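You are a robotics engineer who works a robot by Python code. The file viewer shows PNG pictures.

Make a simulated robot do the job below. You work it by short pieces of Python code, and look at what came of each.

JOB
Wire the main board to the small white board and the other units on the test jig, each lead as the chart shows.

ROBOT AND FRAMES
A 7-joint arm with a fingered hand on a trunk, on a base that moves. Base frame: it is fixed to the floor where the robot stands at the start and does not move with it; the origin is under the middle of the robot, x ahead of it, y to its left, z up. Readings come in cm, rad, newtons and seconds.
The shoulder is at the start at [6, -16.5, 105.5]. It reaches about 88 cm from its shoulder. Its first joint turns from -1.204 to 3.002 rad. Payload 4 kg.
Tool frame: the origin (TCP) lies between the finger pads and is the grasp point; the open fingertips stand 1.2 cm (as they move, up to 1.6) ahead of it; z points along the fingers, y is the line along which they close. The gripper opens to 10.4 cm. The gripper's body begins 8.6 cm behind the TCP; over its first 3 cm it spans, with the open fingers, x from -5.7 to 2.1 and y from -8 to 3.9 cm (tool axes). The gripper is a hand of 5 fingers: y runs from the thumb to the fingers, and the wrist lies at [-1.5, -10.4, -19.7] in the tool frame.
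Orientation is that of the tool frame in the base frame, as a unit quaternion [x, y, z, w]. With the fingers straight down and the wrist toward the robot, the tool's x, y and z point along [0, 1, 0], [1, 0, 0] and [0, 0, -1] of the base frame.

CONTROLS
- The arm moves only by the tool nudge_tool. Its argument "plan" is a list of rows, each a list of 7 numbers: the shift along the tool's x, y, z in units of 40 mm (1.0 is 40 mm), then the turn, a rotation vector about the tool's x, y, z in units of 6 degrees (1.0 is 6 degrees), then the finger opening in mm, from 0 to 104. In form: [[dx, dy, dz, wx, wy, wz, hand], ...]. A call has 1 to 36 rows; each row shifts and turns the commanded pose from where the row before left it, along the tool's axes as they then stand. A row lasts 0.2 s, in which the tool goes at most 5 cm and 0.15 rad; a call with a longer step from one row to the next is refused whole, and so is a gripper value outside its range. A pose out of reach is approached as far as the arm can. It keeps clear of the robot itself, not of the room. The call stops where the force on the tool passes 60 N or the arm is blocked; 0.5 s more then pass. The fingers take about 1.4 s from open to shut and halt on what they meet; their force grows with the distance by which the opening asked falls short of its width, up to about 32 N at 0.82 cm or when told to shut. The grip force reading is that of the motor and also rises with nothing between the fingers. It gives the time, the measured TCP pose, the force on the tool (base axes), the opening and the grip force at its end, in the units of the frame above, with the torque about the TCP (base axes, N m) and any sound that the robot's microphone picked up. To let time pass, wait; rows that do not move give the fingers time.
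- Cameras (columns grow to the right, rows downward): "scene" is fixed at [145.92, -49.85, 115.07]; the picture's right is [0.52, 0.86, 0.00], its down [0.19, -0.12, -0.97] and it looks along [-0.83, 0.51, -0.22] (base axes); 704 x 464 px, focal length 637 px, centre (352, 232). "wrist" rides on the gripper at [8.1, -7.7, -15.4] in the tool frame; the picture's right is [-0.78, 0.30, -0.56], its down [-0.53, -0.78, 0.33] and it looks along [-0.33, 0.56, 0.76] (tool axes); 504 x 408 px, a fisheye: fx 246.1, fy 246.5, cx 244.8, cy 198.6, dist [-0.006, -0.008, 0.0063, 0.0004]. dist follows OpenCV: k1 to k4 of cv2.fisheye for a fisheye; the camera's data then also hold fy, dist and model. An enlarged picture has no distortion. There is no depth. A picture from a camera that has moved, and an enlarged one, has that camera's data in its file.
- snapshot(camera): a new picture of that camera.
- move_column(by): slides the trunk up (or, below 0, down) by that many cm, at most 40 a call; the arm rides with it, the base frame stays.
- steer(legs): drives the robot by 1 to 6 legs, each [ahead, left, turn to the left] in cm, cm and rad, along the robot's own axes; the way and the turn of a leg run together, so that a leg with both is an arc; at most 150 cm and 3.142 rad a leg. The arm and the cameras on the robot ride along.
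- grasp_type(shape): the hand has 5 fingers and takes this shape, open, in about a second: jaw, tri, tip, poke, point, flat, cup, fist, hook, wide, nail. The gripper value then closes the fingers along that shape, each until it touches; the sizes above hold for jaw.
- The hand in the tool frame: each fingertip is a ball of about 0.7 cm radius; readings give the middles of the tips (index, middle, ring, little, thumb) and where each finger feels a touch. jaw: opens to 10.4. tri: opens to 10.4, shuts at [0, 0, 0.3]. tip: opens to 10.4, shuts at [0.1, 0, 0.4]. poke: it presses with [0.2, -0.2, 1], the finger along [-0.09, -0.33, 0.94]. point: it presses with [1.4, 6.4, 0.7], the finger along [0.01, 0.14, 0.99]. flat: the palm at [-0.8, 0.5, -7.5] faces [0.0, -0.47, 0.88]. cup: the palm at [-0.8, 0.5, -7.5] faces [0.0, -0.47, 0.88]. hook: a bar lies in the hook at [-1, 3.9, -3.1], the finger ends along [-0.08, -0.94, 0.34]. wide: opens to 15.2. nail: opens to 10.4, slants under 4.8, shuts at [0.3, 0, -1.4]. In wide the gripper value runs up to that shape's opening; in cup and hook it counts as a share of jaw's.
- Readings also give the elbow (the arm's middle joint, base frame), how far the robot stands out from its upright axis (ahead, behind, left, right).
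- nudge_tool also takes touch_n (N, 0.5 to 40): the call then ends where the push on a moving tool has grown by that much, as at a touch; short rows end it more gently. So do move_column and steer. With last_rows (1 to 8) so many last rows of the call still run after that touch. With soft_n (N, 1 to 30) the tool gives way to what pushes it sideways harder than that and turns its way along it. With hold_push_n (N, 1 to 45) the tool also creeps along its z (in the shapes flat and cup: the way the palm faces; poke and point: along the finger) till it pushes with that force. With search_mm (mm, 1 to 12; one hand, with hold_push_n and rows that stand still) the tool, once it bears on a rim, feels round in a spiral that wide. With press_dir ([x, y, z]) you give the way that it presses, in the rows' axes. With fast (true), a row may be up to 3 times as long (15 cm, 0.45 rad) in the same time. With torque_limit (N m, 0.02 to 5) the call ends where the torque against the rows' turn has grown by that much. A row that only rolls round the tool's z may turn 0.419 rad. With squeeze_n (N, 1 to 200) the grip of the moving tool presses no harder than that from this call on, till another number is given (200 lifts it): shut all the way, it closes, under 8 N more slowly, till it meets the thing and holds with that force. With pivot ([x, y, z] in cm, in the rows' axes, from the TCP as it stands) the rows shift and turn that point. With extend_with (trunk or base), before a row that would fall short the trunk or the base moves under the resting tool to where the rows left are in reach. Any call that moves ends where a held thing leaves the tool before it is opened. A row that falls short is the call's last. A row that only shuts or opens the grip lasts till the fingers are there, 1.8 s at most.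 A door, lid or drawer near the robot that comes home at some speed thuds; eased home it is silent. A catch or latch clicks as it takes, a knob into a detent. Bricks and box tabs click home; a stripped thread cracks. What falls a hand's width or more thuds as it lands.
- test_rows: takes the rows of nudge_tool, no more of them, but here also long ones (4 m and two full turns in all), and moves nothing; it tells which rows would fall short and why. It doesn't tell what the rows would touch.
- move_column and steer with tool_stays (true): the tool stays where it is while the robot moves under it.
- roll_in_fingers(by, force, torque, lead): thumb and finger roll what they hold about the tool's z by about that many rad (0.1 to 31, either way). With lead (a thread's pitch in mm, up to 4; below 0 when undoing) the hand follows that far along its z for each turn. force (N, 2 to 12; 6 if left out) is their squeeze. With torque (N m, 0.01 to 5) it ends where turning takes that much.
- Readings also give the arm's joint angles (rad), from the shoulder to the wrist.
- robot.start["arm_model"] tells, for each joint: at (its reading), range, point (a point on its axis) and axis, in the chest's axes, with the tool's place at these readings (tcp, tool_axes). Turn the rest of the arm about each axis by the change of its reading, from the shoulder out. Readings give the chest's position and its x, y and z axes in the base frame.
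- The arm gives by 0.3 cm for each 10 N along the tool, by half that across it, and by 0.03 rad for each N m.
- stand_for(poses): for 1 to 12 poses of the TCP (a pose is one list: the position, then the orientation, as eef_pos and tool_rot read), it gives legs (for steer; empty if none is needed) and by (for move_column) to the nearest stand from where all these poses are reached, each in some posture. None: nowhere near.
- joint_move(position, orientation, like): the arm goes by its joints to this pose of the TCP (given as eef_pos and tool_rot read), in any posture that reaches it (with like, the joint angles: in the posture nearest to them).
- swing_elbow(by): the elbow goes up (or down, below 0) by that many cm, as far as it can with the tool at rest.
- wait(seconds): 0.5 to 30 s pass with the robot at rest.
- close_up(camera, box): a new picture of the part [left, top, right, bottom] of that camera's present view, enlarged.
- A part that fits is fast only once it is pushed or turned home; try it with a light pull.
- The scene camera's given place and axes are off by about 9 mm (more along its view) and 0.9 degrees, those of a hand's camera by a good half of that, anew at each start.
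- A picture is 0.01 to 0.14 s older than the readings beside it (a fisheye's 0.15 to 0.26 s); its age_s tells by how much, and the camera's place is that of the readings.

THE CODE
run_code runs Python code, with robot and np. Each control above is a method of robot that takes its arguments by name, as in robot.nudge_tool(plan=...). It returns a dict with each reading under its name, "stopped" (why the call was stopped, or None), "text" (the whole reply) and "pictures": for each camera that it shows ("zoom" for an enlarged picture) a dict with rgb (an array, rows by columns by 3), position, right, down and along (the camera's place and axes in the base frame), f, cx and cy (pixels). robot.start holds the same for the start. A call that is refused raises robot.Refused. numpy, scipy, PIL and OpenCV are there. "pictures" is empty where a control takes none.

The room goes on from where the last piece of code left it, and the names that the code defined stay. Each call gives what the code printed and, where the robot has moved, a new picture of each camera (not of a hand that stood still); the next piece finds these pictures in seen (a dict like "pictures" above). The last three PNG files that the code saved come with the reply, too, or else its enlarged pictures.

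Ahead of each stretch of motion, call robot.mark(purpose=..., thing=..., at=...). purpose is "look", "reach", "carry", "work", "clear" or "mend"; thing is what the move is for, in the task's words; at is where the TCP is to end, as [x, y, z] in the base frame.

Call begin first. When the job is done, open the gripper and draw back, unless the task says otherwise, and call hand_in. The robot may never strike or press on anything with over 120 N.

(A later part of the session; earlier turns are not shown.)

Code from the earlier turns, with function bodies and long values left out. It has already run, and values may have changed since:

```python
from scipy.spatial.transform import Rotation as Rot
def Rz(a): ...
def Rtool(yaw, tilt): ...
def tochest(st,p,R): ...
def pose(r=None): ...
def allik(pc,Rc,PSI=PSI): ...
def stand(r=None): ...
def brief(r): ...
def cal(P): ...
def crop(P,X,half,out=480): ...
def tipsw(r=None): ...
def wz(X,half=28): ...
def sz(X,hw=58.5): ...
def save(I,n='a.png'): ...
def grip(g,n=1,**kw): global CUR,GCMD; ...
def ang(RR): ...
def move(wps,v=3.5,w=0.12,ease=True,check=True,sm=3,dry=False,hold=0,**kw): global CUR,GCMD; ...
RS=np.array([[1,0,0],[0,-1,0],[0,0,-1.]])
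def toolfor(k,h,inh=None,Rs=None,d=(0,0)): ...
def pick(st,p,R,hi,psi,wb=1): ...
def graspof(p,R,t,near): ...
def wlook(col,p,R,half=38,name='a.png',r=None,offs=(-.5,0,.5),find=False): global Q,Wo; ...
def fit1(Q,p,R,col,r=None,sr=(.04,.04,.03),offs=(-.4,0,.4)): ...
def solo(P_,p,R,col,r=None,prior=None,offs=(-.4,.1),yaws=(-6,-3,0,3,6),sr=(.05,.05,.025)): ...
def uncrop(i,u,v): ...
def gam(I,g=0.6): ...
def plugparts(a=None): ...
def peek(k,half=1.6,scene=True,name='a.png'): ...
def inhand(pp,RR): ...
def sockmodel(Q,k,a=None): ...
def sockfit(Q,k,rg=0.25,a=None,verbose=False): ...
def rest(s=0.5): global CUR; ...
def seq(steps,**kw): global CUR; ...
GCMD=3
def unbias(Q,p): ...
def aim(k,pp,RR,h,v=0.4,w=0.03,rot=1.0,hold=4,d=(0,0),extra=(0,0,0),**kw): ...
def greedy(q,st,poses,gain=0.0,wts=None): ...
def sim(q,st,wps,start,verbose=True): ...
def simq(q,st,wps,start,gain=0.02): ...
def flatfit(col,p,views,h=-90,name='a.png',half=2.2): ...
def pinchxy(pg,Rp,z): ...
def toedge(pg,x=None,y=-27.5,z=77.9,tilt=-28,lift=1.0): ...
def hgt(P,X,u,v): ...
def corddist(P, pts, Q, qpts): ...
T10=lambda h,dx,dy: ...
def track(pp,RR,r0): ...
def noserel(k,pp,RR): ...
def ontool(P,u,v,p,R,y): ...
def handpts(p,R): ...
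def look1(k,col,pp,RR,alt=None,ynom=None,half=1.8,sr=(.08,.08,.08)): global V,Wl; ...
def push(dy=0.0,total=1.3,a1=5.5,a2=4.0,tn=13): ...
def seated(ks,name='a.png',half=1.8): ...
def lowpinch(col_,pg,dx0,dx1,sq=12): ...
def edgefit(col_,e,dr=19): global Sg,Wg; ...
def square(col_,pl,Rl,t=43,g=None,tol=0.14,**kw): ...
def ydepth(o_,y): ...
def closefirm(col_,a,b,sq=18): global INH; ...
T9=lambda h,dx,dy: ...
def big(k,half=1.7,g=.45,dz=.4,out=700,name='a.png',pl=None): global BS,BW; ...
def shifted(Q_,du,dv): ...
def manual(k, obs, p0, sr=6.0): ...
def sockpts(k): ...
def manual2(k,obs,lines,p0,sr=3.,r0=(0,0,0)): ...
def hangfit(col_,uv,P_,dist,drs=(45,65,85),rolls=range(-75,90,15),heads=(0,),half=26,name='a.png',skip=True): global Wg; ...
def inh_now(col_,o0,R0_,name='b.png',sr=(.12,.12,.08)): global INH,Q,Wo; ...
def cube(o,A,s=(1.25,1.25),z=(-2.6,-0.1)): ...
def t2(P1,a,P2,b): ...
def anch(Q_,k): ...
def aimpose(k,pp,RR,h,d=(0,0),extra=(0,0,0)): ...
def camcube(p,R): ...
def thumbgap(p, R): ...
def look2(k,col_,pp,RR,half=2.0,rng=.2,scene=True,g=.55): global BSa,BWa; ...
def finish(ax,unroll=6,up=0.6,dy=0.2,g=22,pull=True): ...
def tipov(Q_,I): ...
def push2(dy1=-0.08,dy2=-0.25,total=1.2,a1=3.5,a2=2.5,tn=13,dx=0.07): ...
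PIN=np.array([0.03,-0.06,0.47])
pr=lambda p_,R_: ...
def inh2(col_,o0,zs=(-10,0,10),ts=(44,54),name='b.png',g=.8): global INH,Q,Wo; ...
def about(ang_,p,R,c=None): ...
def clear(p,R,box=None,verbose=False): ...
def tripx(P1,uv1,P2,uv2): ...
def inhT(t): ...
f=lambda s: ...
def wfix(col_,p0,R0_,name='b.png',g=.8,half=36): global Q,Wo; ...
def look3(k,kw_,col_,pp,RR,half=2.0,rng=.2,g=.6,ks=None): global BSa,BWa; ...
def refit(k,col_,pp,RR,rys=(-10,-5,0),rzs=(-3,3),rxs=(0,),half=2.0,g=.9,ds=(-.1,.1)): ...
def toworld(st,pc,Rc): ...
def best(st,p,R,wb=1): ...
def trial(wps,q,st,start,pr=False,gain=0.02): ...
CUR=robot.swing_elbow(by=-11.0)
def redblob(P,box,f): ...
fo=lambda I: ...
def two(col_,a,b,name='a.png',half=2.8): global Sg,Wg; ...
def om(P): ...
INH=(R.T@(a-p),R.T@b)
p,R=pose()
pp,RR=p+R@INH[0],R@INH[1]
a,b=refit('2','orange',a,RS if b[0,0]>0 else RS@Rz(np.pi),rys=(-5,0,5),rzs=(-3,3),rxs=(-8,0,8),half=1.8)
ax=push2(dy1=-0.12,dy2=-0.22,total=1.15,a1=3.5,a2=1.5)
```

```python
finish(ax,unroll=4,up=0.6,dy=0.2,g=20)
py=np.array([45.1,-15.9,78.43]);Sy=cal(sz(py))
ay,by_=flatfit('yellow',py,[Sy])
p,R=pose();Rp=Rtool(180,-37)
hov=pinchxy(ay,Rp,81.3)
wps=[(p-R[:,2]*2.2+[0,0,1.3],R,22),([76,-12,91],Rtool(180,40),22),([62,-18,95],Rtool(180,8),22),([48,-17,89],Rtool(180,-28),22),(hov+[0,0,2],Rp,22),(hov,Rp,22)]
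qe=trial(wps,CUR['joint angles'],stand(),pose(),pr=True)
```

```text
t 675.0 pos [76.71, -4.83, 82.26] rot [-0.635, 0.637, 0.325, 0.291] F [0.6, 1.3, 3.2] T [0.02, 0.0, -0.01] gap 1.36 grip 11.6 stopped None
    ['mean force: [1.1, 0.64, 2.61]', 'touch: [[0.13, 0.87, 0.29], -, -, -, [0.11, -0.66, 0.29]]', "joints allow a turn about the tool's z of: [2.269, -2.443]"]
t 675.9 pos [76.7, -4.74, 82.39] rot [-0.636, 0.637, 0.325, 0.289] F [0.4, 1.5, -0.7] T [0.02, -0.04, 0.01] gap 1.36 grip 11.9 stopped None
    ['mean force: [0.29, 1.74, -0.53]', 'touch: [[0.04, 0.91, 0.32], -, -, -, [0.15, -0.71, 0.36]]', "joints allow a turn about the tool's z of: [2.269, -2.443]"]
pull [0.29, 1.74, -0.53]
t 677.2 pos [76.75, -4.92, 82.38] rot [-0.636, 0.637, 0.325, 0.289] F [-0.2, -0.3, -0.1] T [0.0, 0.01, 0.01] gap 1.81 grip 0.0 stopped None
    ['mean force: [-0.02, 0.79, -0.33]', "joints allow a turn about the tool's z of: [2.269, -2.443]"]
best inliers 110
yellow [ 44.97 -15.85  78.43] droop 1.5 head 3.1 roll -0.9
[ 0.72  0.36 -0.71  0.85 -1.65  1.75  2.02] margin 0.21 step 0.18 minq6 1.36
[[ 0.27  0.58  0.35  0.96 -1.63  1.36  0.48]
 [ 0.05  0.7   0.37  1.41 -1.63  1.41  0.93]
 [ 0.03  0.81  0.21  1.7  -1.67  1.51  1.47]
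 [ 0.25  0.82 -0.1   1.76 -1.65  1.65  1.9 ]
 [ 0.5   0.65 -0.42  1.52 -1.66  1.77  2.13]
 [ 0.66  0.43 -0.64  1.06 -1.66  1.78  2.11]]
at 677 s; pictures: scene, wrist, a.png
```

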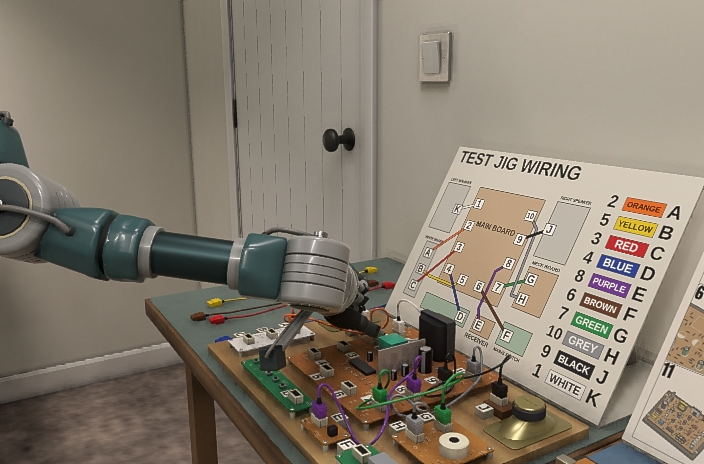

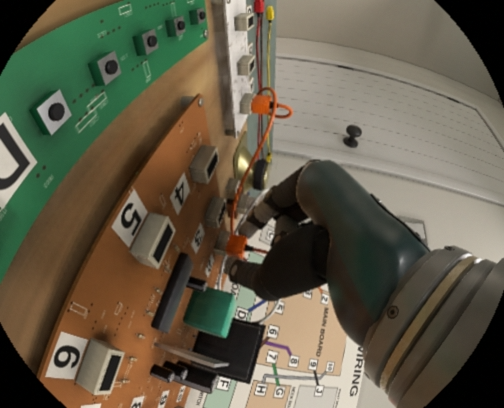

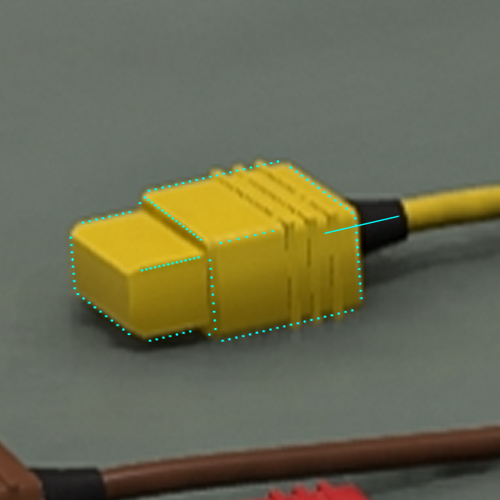

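```python
robot.mark(purpose='reach',thing='yellow lead, front plug',at=[float(x) for x in pinchxy(ay,Rp,79.1)])
move(wps,v=3.2,sm=3,hold=3)
print(CUR['joint angles'],CUR['elbow'])
Wy=cal(wz(ay,34));Sy=cal(sz(ay))
pg,Rg_=flatfit('yellow',ay,[Wy,Sy],name='b.png');print(tipsw())
seated(['A','2'])
```

```text
t 681.8 pos [44.72, -15.59, 81.36] rot [-0.67, 0.672, -0.223, -0.224] F [0.2, -0.4, -0.2] T [0.01, -0.01, 0.0] gap 2.04 grip 0.0 stopped None
    ['mean force: [-0.1, 0.12, -0.27]', "joints allow a turn about the tool's z of: [0.873, -0.349]"]
[0.707, 0.372, -0.698, 0.892, -1.653, 1.752, 2.037] [61.1, -33.33, 104.27]
best inliers 167
yellow [ 45.02 -15.86  78.45] droop 1.1 head 3.2 roll -1.5
(array([ 42.86, -15.86,  81.11]), array([ 46.54, -15.82,  81.11]))
at 682 s; pictures: scene, wrist, b.png, a.png
```

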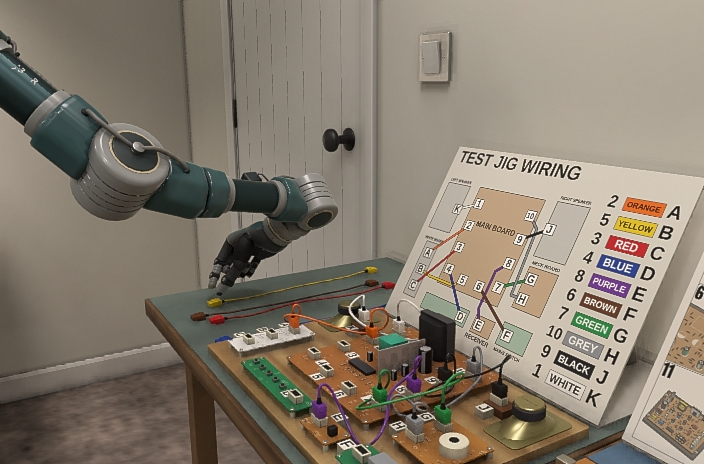

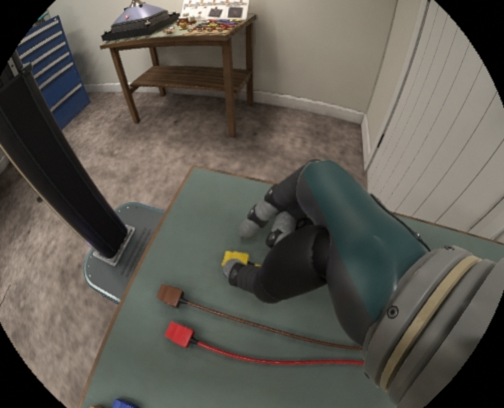

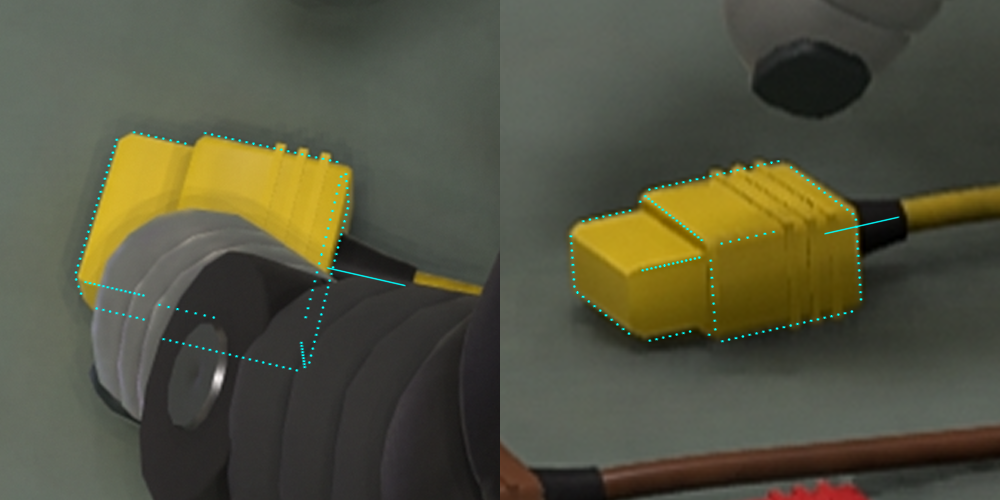

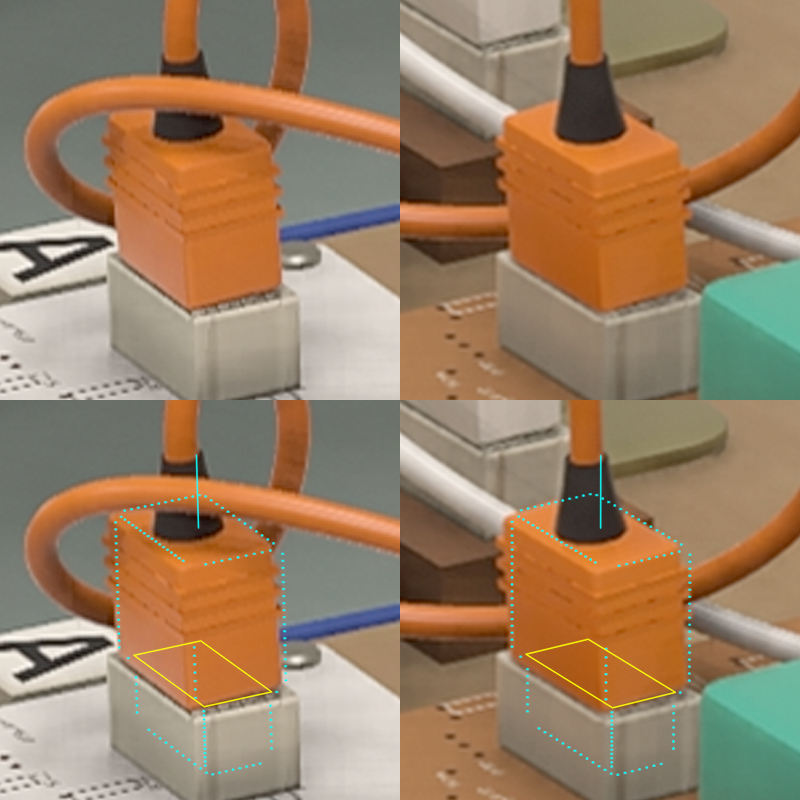

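```python
lowpinch('yellow',pg,0.32,0,sq=8)
```

```text
t 683.8 pos [45.01, -15.41, 79.27] rot [-0.669, 0.672, -0.224, -0.223] F [0.1, 1.1, 0.8] T [0.03, 0.02, -0.02] gap 2.09 grip 0.0 stopped stopped in row 6: the force on the tool changed by as much as was asked; the commanded pose now lies on the row's line, as far along as the tool got
    ['touch: [-, -, -, -, [-0.47, -1.97, 1.18]]', "joints allow a turn about the tool's z of: [0.873, -0.175]", "stopped in row 6: the force on the tool changed by as much as was asked; the commanded pose now lies on the row's line, as far along as the tool got"]
(array([ 43.15, -15.68,  79.02]), array([ 46.83, -15.64,  79.02]))
t 685.1 pos [45.03, -15.44, 79.26] rot [-0.669, 0.672, -0.224, -0.223] F [0.7, 1.1, 0.7] T [0.03, -0.02, 0.03] gap 1.14 grip 3.6 stopped None
    ['mean force: [0.05, 0.14, 1.24]', 'touch: [[0.12, 0.73, 0.4], -, -, -, [-0.14, -1.1, 0.6]]', "joints allow a turn about the tool's z of: [0.873, -0.175]"]
[0.15, 1.18, 0.36] [-0.02, -1.51, 0.3]
at 685 s; pictures: scene, wrist, a.png
```

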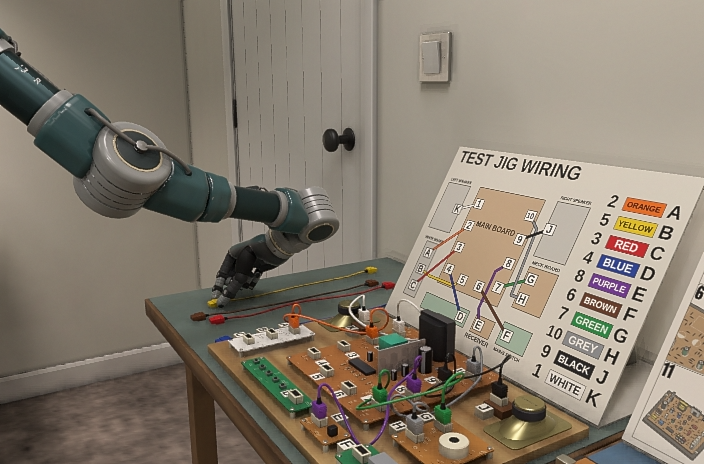

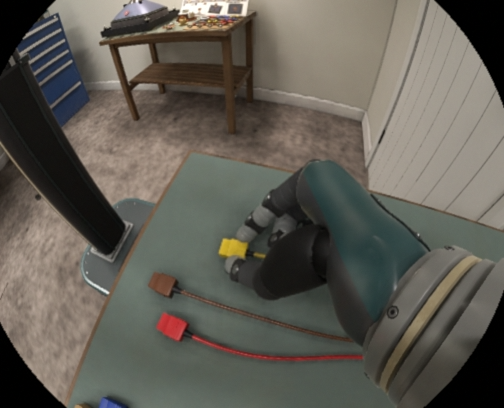

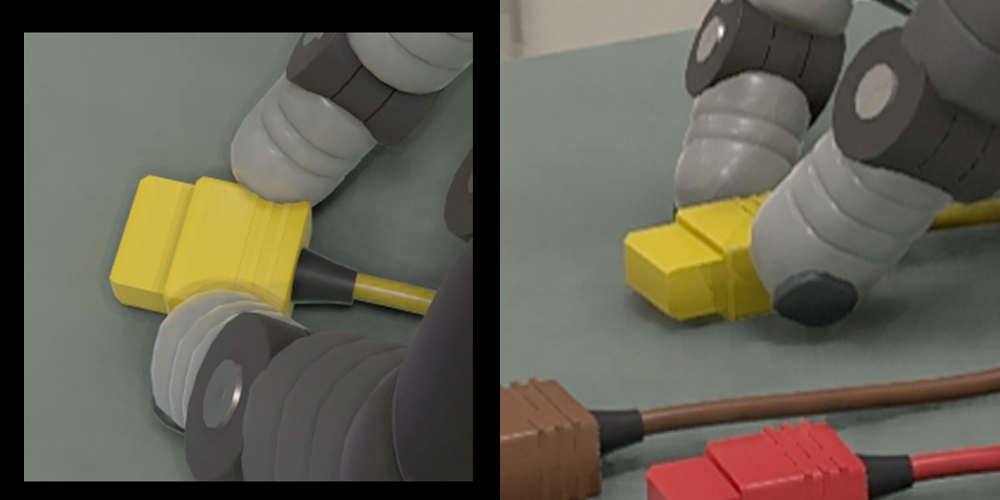

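```python
robot.mark(purpose='carry',thing='yellow front plug to the table edge',at=[45.0,-27.0,78.7])
r=toedge(pg,x=45.0)
print(CUR['joint angles'],CUR['fingertips'][0],CUR['fingertips'][4]);e=r[0]
save(np.hstack([gam(crop(cal(f(e)),e,3,500)['rgb'],.7) for f in (wz,sz)]))
```

```text
t 688.3 pos [45.1, -27.36, 78.73] rot [0.686, -0.685, 0.172, 0.174] F [-0.3, 0.7, 0.3] T [0.02, 0.0, 0.0] gap 1.13 grip 3.9 stopped None
    ['mean force: [-0.57, -0.09, -0.19]', 'touch: [[0.09, 0.73, 0.38], -, -, -, [0.12, -0.98, 0.38]]', "joints allow a turn about the tool's z of: [1.222, -5.411]"]
[0.3, 0.618, -0.639, 1.527, -1.676, 1.531, 2.159] [0.15, 1.18, 0.36] [0.13, -1.47, 0.3]
at 688 s; pictures: scene, wrist, a.png
```

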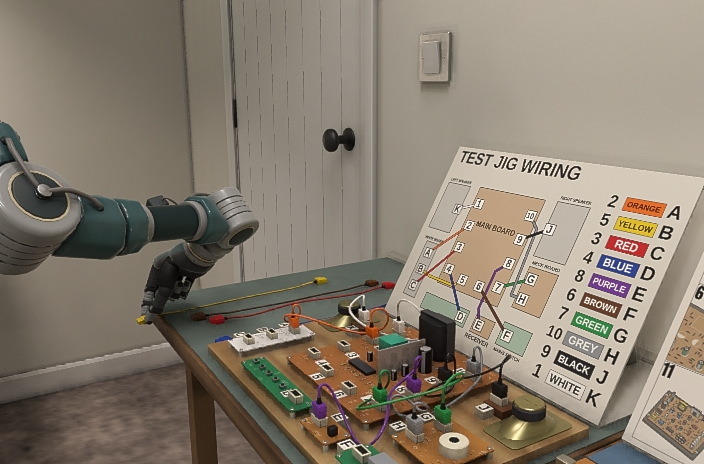

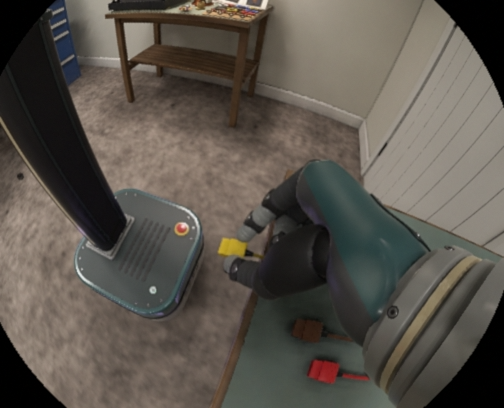

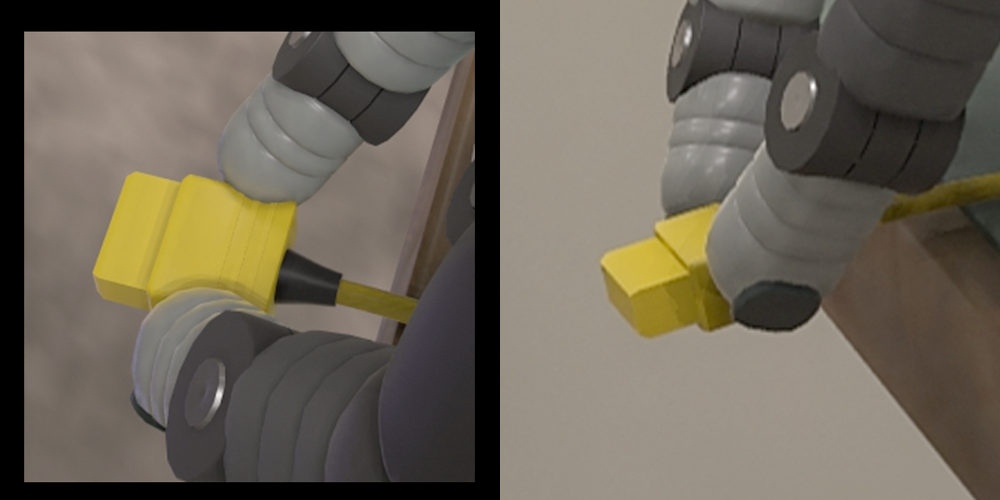

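```python
robot.mark(purpose='reach',thing='yellow front plug (square grip)',at=[45.0,-27.3,78.0])
grip(26);rest()
a,b=edgefit('yellow',e+[0,-.1,-.35])
a,b,o_,Ri_=wfix('yellow',a,b);print(ang(b))
gp,gR,Rl=graspof(a,b,44.5,pose()[1]);print(gp,clear(gp,gR))
```

```text
t 689.8 pos [45.11, -27.35, 78.73] rot [0.686, -0.686, 0.172, 0.173] F [0.1, 0.4, -0.1] T [0.02, 0.01, -0.02] gap 2.4 grip 0.1 stopped None
    ['mean force: [-0.18, 0.23, 0.0]', "joints allow a turn about the tool's z of: [1.222, -5.411]"]
t 690.3 pos [45.11, -27.36, 78.73] rot [0.686, -0.686, 0.172, 0.173] F [0.7, 0.0, -0.4] T [-0.01, -0.02, -0.02] gap 2.4 grip 0.1 stopped None
    ['mean force: [-0.18, 0.31, 0.0]']
best inliers 148
[ 45.26 -27.62  77.38] droop 21.0 head 2.4 roll -0.0
best inliers 95
[ 45.26 -27.63  77.39] in tool [-0.41 -0.17  1.39] axes [[-0.06, -1.0, -0.03], [0.74, -0.02, -0.67], [0.67, -0.06, 0.74]]
droop 19.6 head 3.4 roll -0.3
[ 45.19 -27.4   77.8 ] [(np.float64(0.76), 'litlow'), (np.float64(0.83), 'ringlow'), (np.float64(0.85), 'ringpip')]
at 690 s; pictures: scene, wrist, a.png, b.png
```

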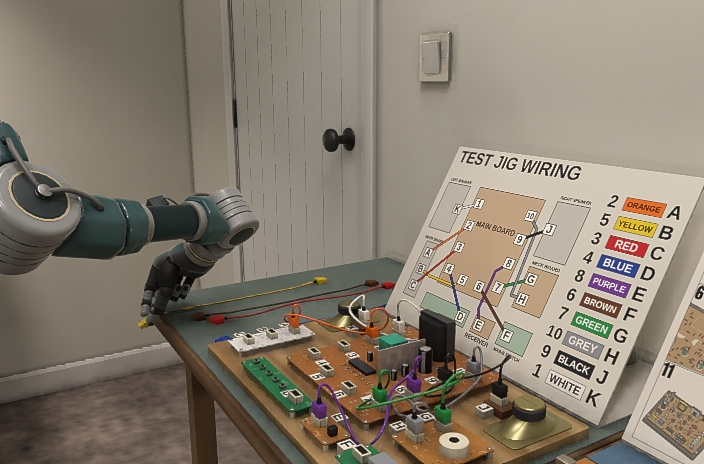

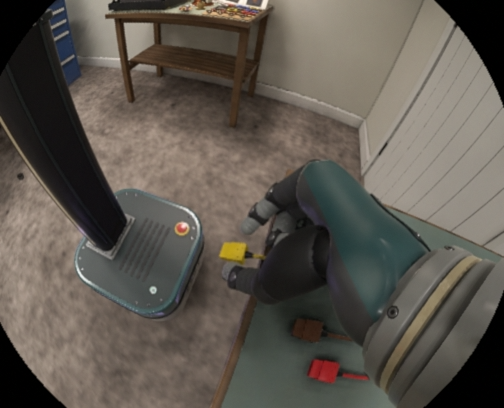

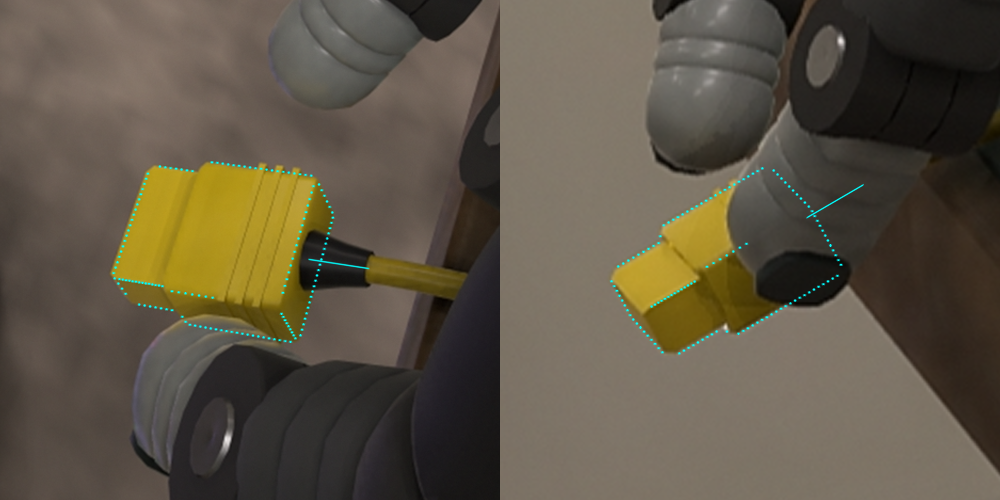

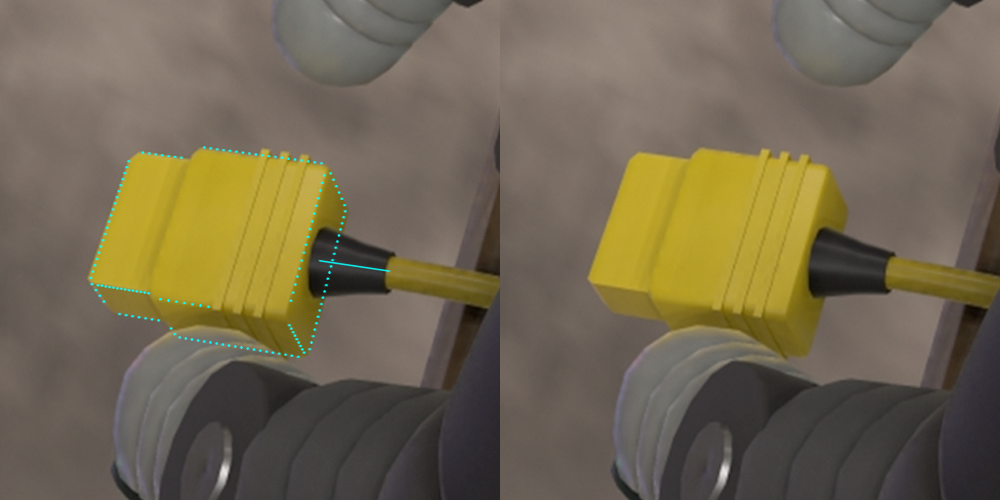

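```python
def squareclose(col_,a,b,t=44.5,sq=10,tol=0.16):
    gp,gR,Rl=graspof(a,b,t,pose()[1])
    move([(gp,gR,GCMD)],v=0.5,w=0.06,ease=False,hold=4,check=False,touch_n=3)
    a,b,o_,Ri_=wfix(col_,a,Rl)
    e=Ri_.T@(o_-PIN);print('error in plug frame',e)
    if abs(e[1])<tol and abs(e[2])<tol*1.2:
        a,b=closefirm(col_,a,b,sq=sq);t_=np.array(CUR['fingertips']);print('pinch in plug frame',INH[1].T@(t_[0]-INH[0]),INH[1].T@(t_[4]-INH[0]))
    return a,b
a,b=squareclose('yellow',a,b)
```

```text
t 691.6 pos [45.25, -27.42, 77.88] rot [0.71, -0.668, 0.162, 0.153] F [0.0, -0.5, -0.4] T [0.0, -0.02, 0.0] gap 2.4 grip 0.1 stopped None
    ['mean force: [0.11, -0.06, -0.12]', "joints allow a turn about the tool's z of: [1.222, -5.411]"]
best inliers 106
[ 45.25 -27.64  77.39] in tool [ 0.06 -0.09  0.53] axes [[0.01, -1.0, 0.01], [0.72, -0.0, -0.69], [0.69, 0.02, 0.72]]
error in plug frame [ 0.03 -0.02  0.06]
t 692.9 pos [45.26, -27.43, 77.87] rot [0.71, -0.668, 0.163, 0.153] F [0.8, 0.8, -0.5] T [0.01, 0.03, 0.02] gap 0.97 grip 6.8 stopped None
    ['mean force: [0.04, 0.03, 0.31]', 'touch: [[0.08, 0.69, 0.39], -, -, -, [0.0, -0.92, 0.26]]', "joints allow a turn about the tool's z of: [1.222, -5.411]"]
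t 693.8 pos [45.25, -27.43, 77.87] rot [0.71, -0.668, 0.163, 0.153] F [-0.6, -0.7, 0.2] T [0.02, -0.03, 0.02] gap 0.92 grip 10.4 stopped None
    ['mean force: [-0.17, -0.02, -0.28]', 'touch: [[0.11, 0.71, 0.38], -, -, -, [0.0, -0.8, 0.3]]', "joints allow a turn about the tool's z of: [1.222, -5.411]"]
tips [0.15 1.15 0.53] [-0.15 -1.39  0.26]
best inliers 77
[ 45.35 -27.6   77.5 ] droop 19.8 head 7.7 roll -3.5 in tool [ 0.07 -0.19  0.41] axes x [-0.09 -1.    0.02] z [ 0.7  -0.05  0.71]
pinch in plug frame [-1.34 -0.14  0.08] [ 1.21  0.04 -0.2 ]
at 694 s; pictures: scene, wrist, b.png, a.png
```

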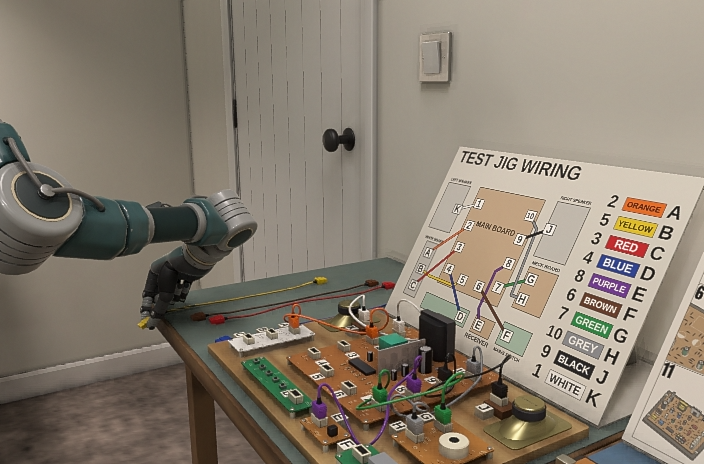

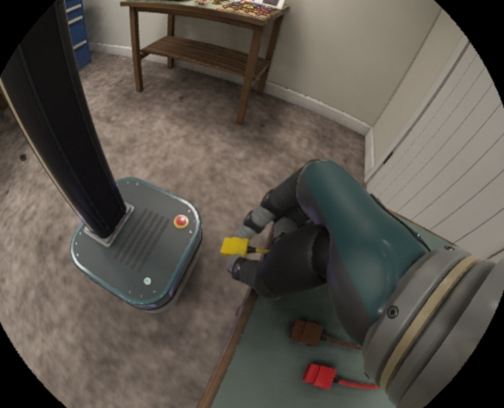

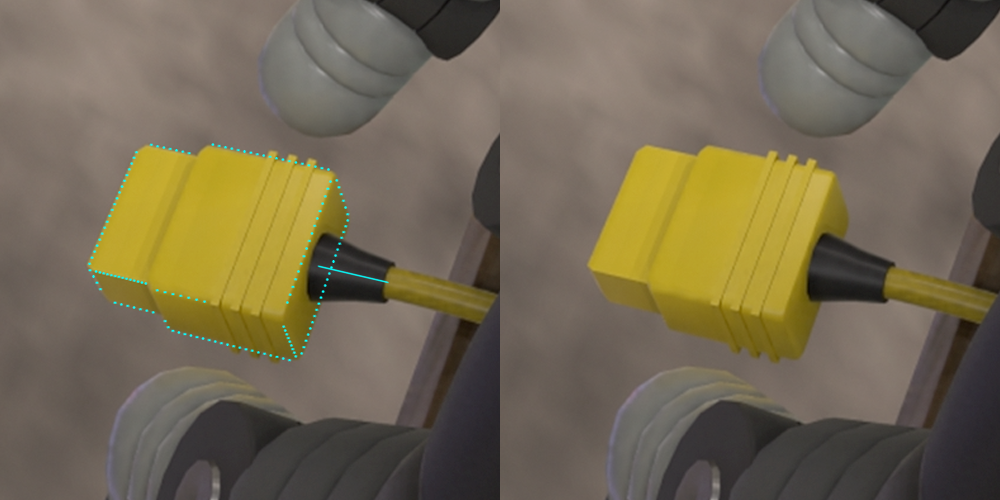

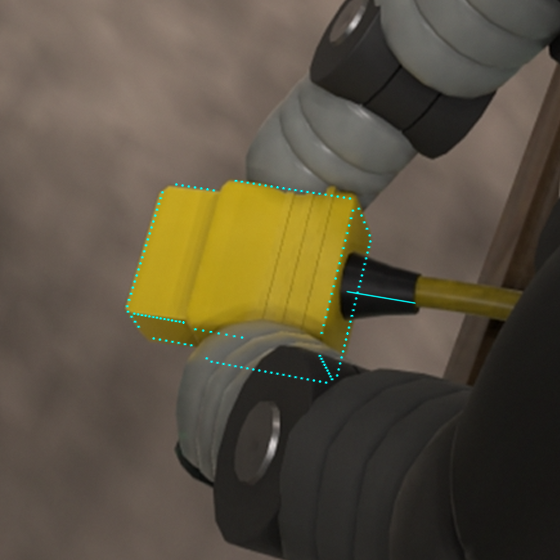

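```python
p,R=pose();x0=45.0;xs=79.7
lift=[(p+[0,0.3,3],Rtool(182,-25),0),([x0,-23,90],Rtool(180,-20),0),([x0,-15,100],Rtool(180,-12),0),([x0-.3,-6.5,106],Rtool(180,-5),0),([x0-.5,-2.5,109.5],Rtool(180,0),0),([x0,-3,112.5],Rtool(180,6),0)]
mid=[([53,-14,114],Rtool(180,15),0),([67,-28,113],Rtool(180,28),0),([xs-1,-33.5,108],Rtool(180,40),0),([xs,-33.5,100],Rtool(180,45),0)]
p5,R5=toolfor('5',1.0,d=(-2.3,0.2))
tail=[([xs,-28,96],Rtool(180,45),0),([xs,-21,91],R5,0),(p5+[0,-1.5,2.2],R5,0),(p5,R5,0)]
trial(lift+mid+tail,CUR['joint angles'],stand(),pose(),pr=True)
move(lift+mid,v=3.5,sm=5,dry=True);print(p5,clear(p5,R5))
```

```text
[ 1.16  1.35 -2.11  1.25  0.34  0.77 -0.16] margin 0.31 step 0.31 minq6 0.72
[[ 0.31  0.63 -0.67  1.55 -1.68  1.52  2.12]
 [ 0.42  0.71 -0.63  1.72 -1.61  1.55  2.29]
 [ 0.64  0.71 -0.63  1.73 -1.55  1.61  2.37]
 [ 0.89  0.65 -0.67  1.57 -1.53  1.66  2.33]
 [ 1.11  0.59 -0.72  1.41 -1.56  1.64  2.24]
 [ 1.02  0.85 -0.63  1.76 -1.48  1.55  2.27]
 [ 0.75  1.27 -0.45  2.06 -1.27  1.34  2.15]
 [ 0.69  1.96 -0.76  2.2  -0.7   0.86  1.47]
 [ 0.98  2.19 -1.26  2.15 -0.51  0.91  0.92]
 [ 1.17  2.21 -1.63  1.96 -0.42  0.98  0.48]
 [ 1.3   2.03 -1.92  1.8  -0.33  0.85  0.23]
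 [ 1.37  1.71 -2.11  1.59 -0.07  0.73  0.09]
 [ 1.21  1.39 -2.14  1.3   0.31  0.76 -0.15]]
ok 33
[ 79.46 -14.52  83.76] [(np.float64(3.55), 'thumbip'), (np.float64(4.08), 'idxdip'), (np.float64(4.1), 'thumbmcp')]
at 694 s; pictures: scene, wrist
```

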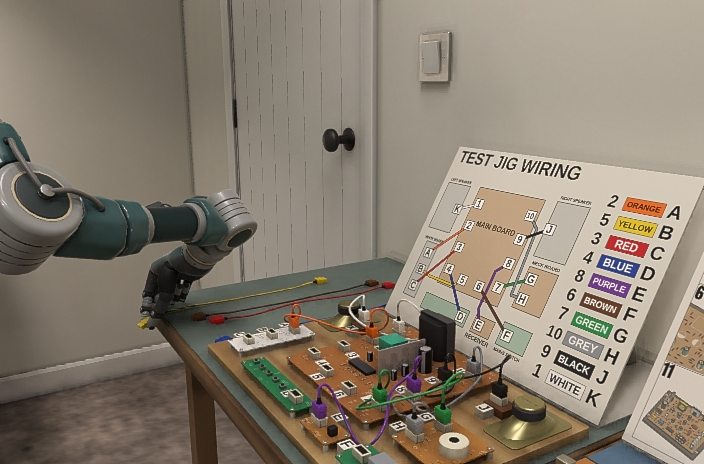

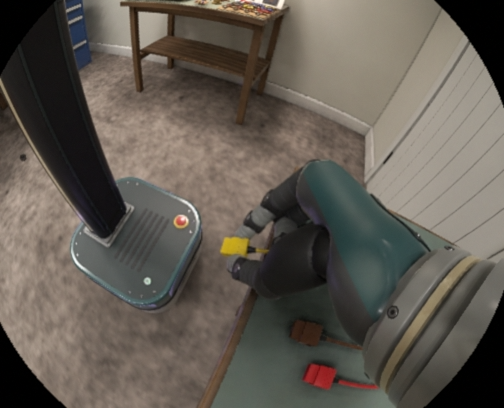

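```python
st=stand();print(CUR['elbow'],CUR['joint angles'])
for ps_ in (25,30,35,40,45):
  q0,m0=pick(st,*pose(),False,ps_);r=allik(*tochest(st,*pose()),PSI=np.radians([ps_]));print(ps_,toworld(st,r[2][0],np.eye(3))[0].round(1),q0.round(2))
  trial(lift+mid+tail,q0,st,pose())
for mid2 in ([([53,-16,111],Rtool(180,15),0),([66,-30,109],Rtool(180,28),0),([xs-2,-34,104],Rtool(180,40),0),([xs,-33.5,99],Rtool(180,45),0)],
  [([53,-14,112],Rtool(180,35),0),([67,-28,110],Rtool(180,45),0),([xs-1,-33.5,105],Rtool(180,45),0),([xs,-33.5,99],Rtool(180,45),0)],
  [([47,-16,112],Rtool(180,20),0),([52,-30,109],Rtool(180,40),0),([64,-34,100],Rtool(180,45),0),([xs,-33.5,99],Rtool(180,45),0)]):
  trial(lift+mid2+tail,CUR['joint angles'],st,pose())
```

```text
[68.93, -45.09, 100.92] [0.307, 0.614, -0.663, 1.52, -1.702, 1.527, 2.091]
25 [ 60.4 -48.5  95.9] [ 0.15  0.31 -0.21  1.52 -2.08  1.87  1.98]
[-0.02  0.61  0.51  1.25 -1.62  1.39  0.7 ] margin 0.07 step 0.26 minq6 1.39
30 [ 62.1 -48.1  96.5] [ 0.16  0.36 -0.28  1.52 -2.01  1.81  2.01]
[-0.03  0.61  0.51  1.25 -1.61  1.38  0.7 ] margin 0.09 step 0.30 minq6 1.38
35 [ 63.8 -47.7  97.3] [ 0.18  0.42 -0.35  1.52 -1.94  1.75  2.03]
[-0.03  0.62  0.5   1.25 -1.6   1.37  0.7 ] margin 0.11 step 0.36 minq6 1.37
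40 [ 65.3 -47.1  98.1] [ 0.21  0.47 -0.43  1.52 -1.88  1.7   2.05]
[-0.04  0.63  0.49  1.25 -1.59  1.36  0.7 ] margin 0.13 step 0.45 minq6 1.36
45 [ 66.7 -46.5  99.1] [ 0.24  0.52 -0.51  1.52 -1.82  1.64  2.07]
[-0.04  0.63  0.49  1.25 -1.59  1.36  0.7 ] margin 0.13 step 0.65 minq6 1.26
[ 1.14  1.36 -2.07  1.25  0.32  0.77 -0.15] margin 0.24 step 0.31 minq6 0.72
[ 1.14  1.36 -2.08  1.25  0.32  0.77 -0.15] margin 0.19 step 0.36 minq6 0.47
[ 1.35  1.32 -2.38  1.25  0.47  0.8  -0.24] margin -0.15 step 0.44 minq6 0.18
at 694 s; pictures: none, as the robot has not moved
```

```python
robot.mark(purpose='carry',thing='yellow lead to socket 5',at=[81.9,-14.8,83.0])
CUR=robot.swing_elbow(by=-3.5);brief(CUR);print(CUR['joint angles'],CUR['elbow'])
qe,m,dm,Q_=simq(CUR['joint angles'],stand(),lift+mid+tail,pose());print(qe,m,dm,Q_.min(0),Q_.max(0))
if qe[0]<0.5:
    move(lift+mid,v=3.3,sm=5,hold=2)
    print(CUR['joint angles'],CUR['elbow'],CUR['fingertips'][0],CUR['fingertips'][4])
```

```text
t 694.7 pos [45.0, -27.28, 77.82] rot [0.709, -0.669, 0.161, 0.156] F [0.0, -0.3, -0.1] T [0.02, -0.01, 0.03] gap 1.04 grip 10.1 stopped None
    ['touch: [[0.24, 0.68, 0.4], -, -, -, [-0.01, -0.94, 0.31]]']
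[0.194, 0.447, -0.387, 1.518, -1.904, 1.724, 2.042] [64.22, -47.61, 97.57]
[-0.03  0.63  0.49  1.25 -1.59  1.37  0.7 ] 0.11854912997056077 0.4017506440162372 [-0.46  0.46 -0.55  1.25 -1.88  1.37  0.7 ] [ 1.04  1.26  1.2   2.2  -1.28  1.89  2.37]
t 702.9 pos [79.88, -33.47, 100.09] rot [0.655, -0.651, -0.269, -0.272] F [0.5, 1.1, 0.3] T [-0.01, -0.01, -0.03] gap 1.04 grip 10.7 stopped None
    ['mean force: [-0.33, -0.39, -0.2]', 'touch: [[0.09, 0.66, 0.42], -, -, -, [0.03, -0.93, 0.27]]', "joints allow a turn about the tool's z of: [2.269, -2.793]"]
[-0.632, 0.606, 1.121, 1.873, -1.293, 1.656, 0.908] [71.38, -70.5, 105.36] [0.08, 1.15, 0.37] [0.05, -1.48, 0.25]
at 703 s; pictures: scene, wrist
```

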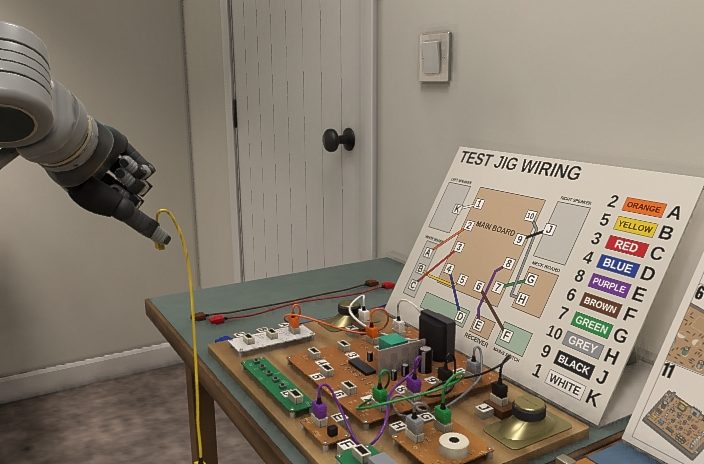

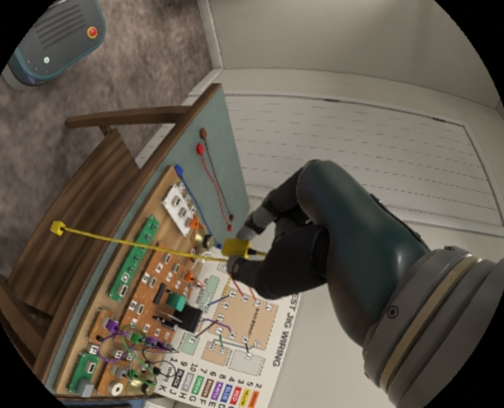

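```python
a,b=inh2('yellow',INH[0],zs=(-6,0,6),ts=(42,49),g=.8)
t_=np.array(CUR['fingertips']);print('pinch in plug frame',INH[1].T@(t_[0]-INH[0]),INH[1].T@(t_[4]-INH[0]))
a2,b2,o2,Ri2=wlook('yellow',a,b,offs=(-.2,.2),name='a.png')
```

```text
best inliers 68
in hand [-0.07 -0.18  0.6 ] axis [ 0.71 -0.01  0.71] x [-0.02 -1.    0.01] tips [0.08 1.15 0.37] [ 0.05 -1.48  0.25]
pinch in plug frame [-1.34  0.24 -0.07] [ 1.29  0.35 -0.15]
best inliers 69
[ 79.96 -33.04  99.64] droop 89.2 head 3.2 roll -0.0 in tool [-0.03 -0.22  0.51] axes x [-0.03 -1.    0.04] z [0.7  0.01 0.72]
at 707 s; pictures: b.png, a.png
```

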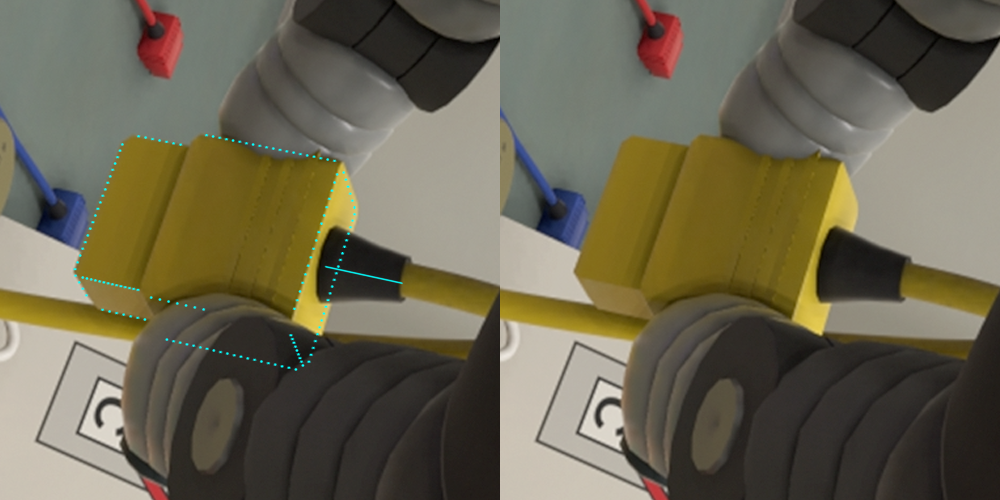

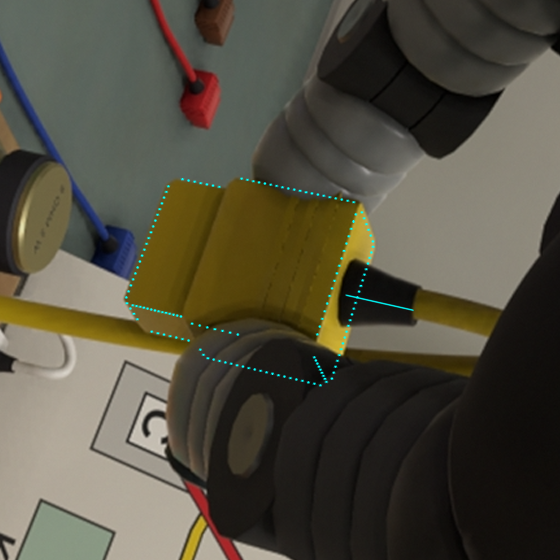

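```python
INH=(np.array([-0.04,-0.19,0.55]),Rot.from_matrix(np.array([INH[1],Ri2])).mean().as_matrix())
def hookpath(k,side=-1,back=2.8,h=0.5,hend=0.65,off=2.2):
    T=lambda hh,d:(*toolfor(k,hh,d=d),0)
    return [T(3.2,(side*off,-1.8)),T(1.1,(side*off,0.3)),T(h,(side*off*.95,back)),T(h,(side*0.6,back)),T(h+.1,(-side*0.1,back*.5)),T(hend,(0,0))]
hp=hookpath('5');R5=hp[0][1];xs=hp[0][0][0]
for w_ in hp:print(w_[0],clear(w_[0],w_[1])[0])
move([([xs,-28,96],Rtool(180,45),0),([xs,-21,90.5],R5,0),hp[0],hp[1]],v=2.2,sm=3)
move(hp[2:],v=0.9,w=0.04,sm=2,hold=3,check=False,touch_n=3)
p,R=pose();pp,RR=p+R@INH[0],R@INH[1]
a,b=look3('5','5','yellow',pp,RR,ks='5',half=2.2)
```

```text
[ 79.55 -16.71  85.98] (np.float64(4.87), 'idxdip')
[ 79.55 -14.61  83.88] (np.float64(3.75), 'thumbip')
[ 79.66 -12.11  83.28] (np.float64(3.83), 'idxdip')
[ 81.15 -12.11  83.28] (np.float64(3.83), 'idxdip')
[ 81.85 -13.51  83.38] (np.float64(3.89), 'thumbbase')
[ 81.75 -14.91  83.43] (np.float64(3.21), 'thumbip')
t 710.5 pos [79.44, -14.77, 83.86] rot [-0.641, 0.667, 0.265, 0.272] F [0.0, -0.4, -0.1] T [0.01, 0.03, 0.01] gap 0.97 grip 10.3 stopped None
    ['touch: [[0.09, 0.69, 0.43], -, -, -, [0.01, -0.88, 0.27]]', "joints allow a turn about the tool's z of: [2.443, -2.618]"]
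t 714.1 pos [81.82, -14.77, 83.45] rot [-0.642, 0.667, 0.265, 0.271] F [0.1, -0.5, -0.4] T [-0.01, 0.03, 0.02] gap 1.11 grip 9.9 stopped None
    ['mean force: [-0.09, -0.18, -0.1]', 'touch: [[0.13, 0.84, 0.38], -, -, -, [-0.04, -0.78, 0.31]]', "joints allow a turn about the tool's z of: [2.094, -2.618]"]
  wrist anchor [0.13 0.01] [10 10  0 10 10 10 10]
  scene anchor [ 0. -0.] [10 10  0 10 10 10 10]
best inliers 107
nose [-0.03  0.12  0.59] [-1.1 -1.2 -4.2]
at 714 s; pictures: scene, wrist, a.png
```

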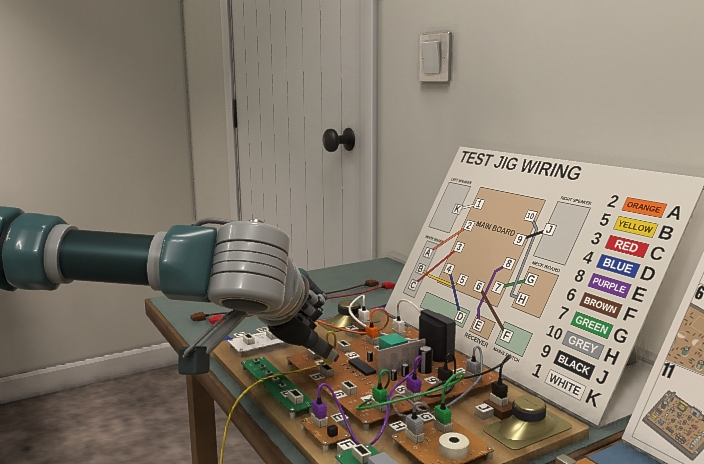

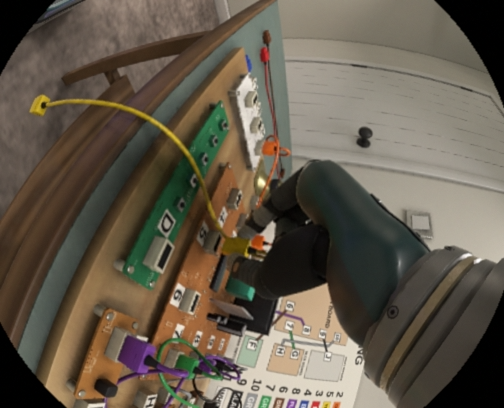

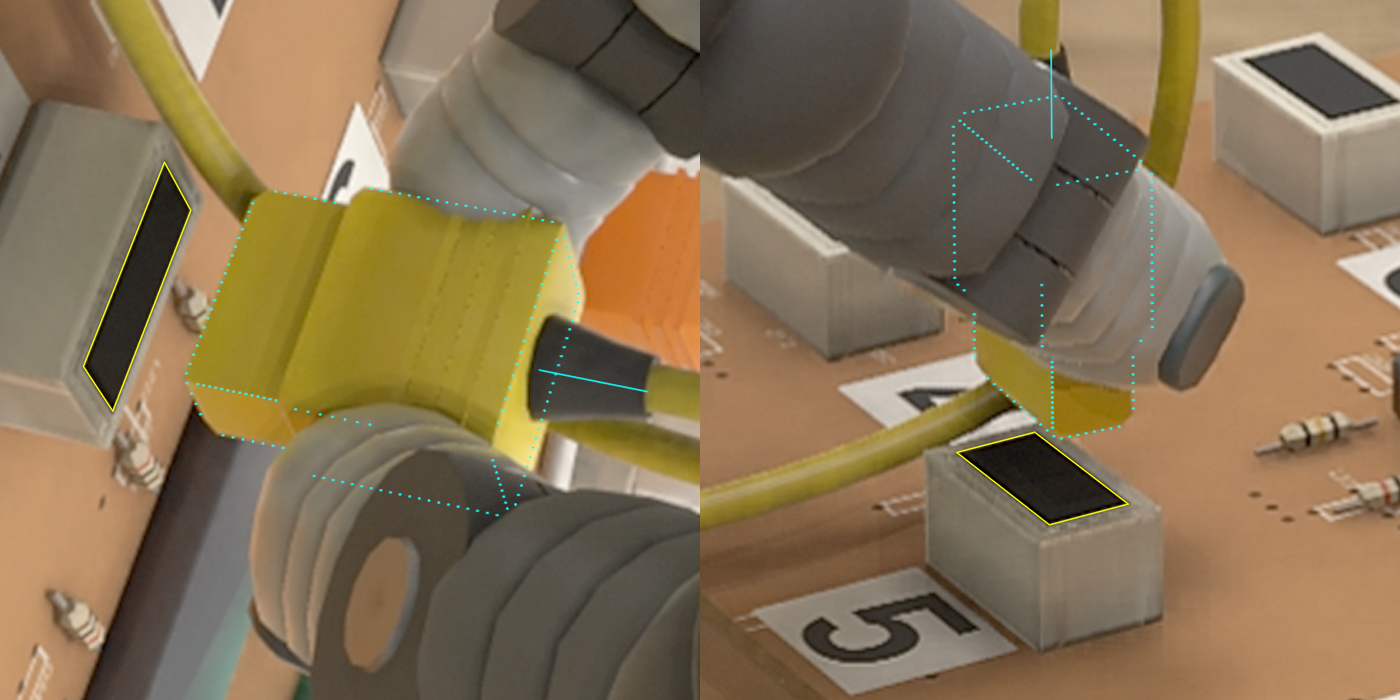

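```python
robot.mark(purpose='work',thing='yellow plug into socket 5',at=[81.8,-14.9,82.2])
def lower(k,col_,a,b,kw_,ks,h=0.2,rot=0.8):
    global INH
    p,R=pose();INH=(R.T@(a-p),R.T@b)
    Rs=RS if b[0,0]>0 else RS@Rz(np.pi);ex=-(1-rot)*np.degrees(Rot.from_matrix(Rs@b.T).as_rotvec())
    p1,R1=aimpose(k,a,b,h,d=(-0.03,0.0),extra=ex+[0,1,0])
    move([(p1,R1,0)],v=0.25,w=0.02,ease=False,check=False,hold=4,touch_n=3.5)
    p,R=pose();pp,RR=p+R@INH[0],R@INH[1];print('expected',noserel(k,pp,RR))
    return look3(k,kw_,col_,pp,RR,ks=ks,half=2.0)
a,b=lower('5','yellow',a,b,'5','5')
```

```text
t 715.9 pos [81.91, -14.93, 83.03] rot [0.653, -0.651, -0.288, -0.258] F [-0.5, 0.6, 1.1] T [0.02, 0.01, -0.03] gap 1.11 grip 10.3 stopped None
    ['mean force: [0.03, 0.14, -0.08]', 'touch: [[0.11, 0.77, 0.35], -, -, -, [-0.03, -0.8, 0.31]]', "joints allow a turn about the tool's z of: [2.094, -2.618]"]
expected [-0.02 -0.    0.17]
  wrist anchor [ 0.07 -0.03] [10 10  0 10 10  2  9]
  scene anchor [-0.  0.] [10 10  0 10 10  5  3]
best inliers 110
nose [-0.03 -0.03  0.1 ] [-1.4  0.1 -0.9]
at 716 s; pictures: scene, wrist, a.png
```

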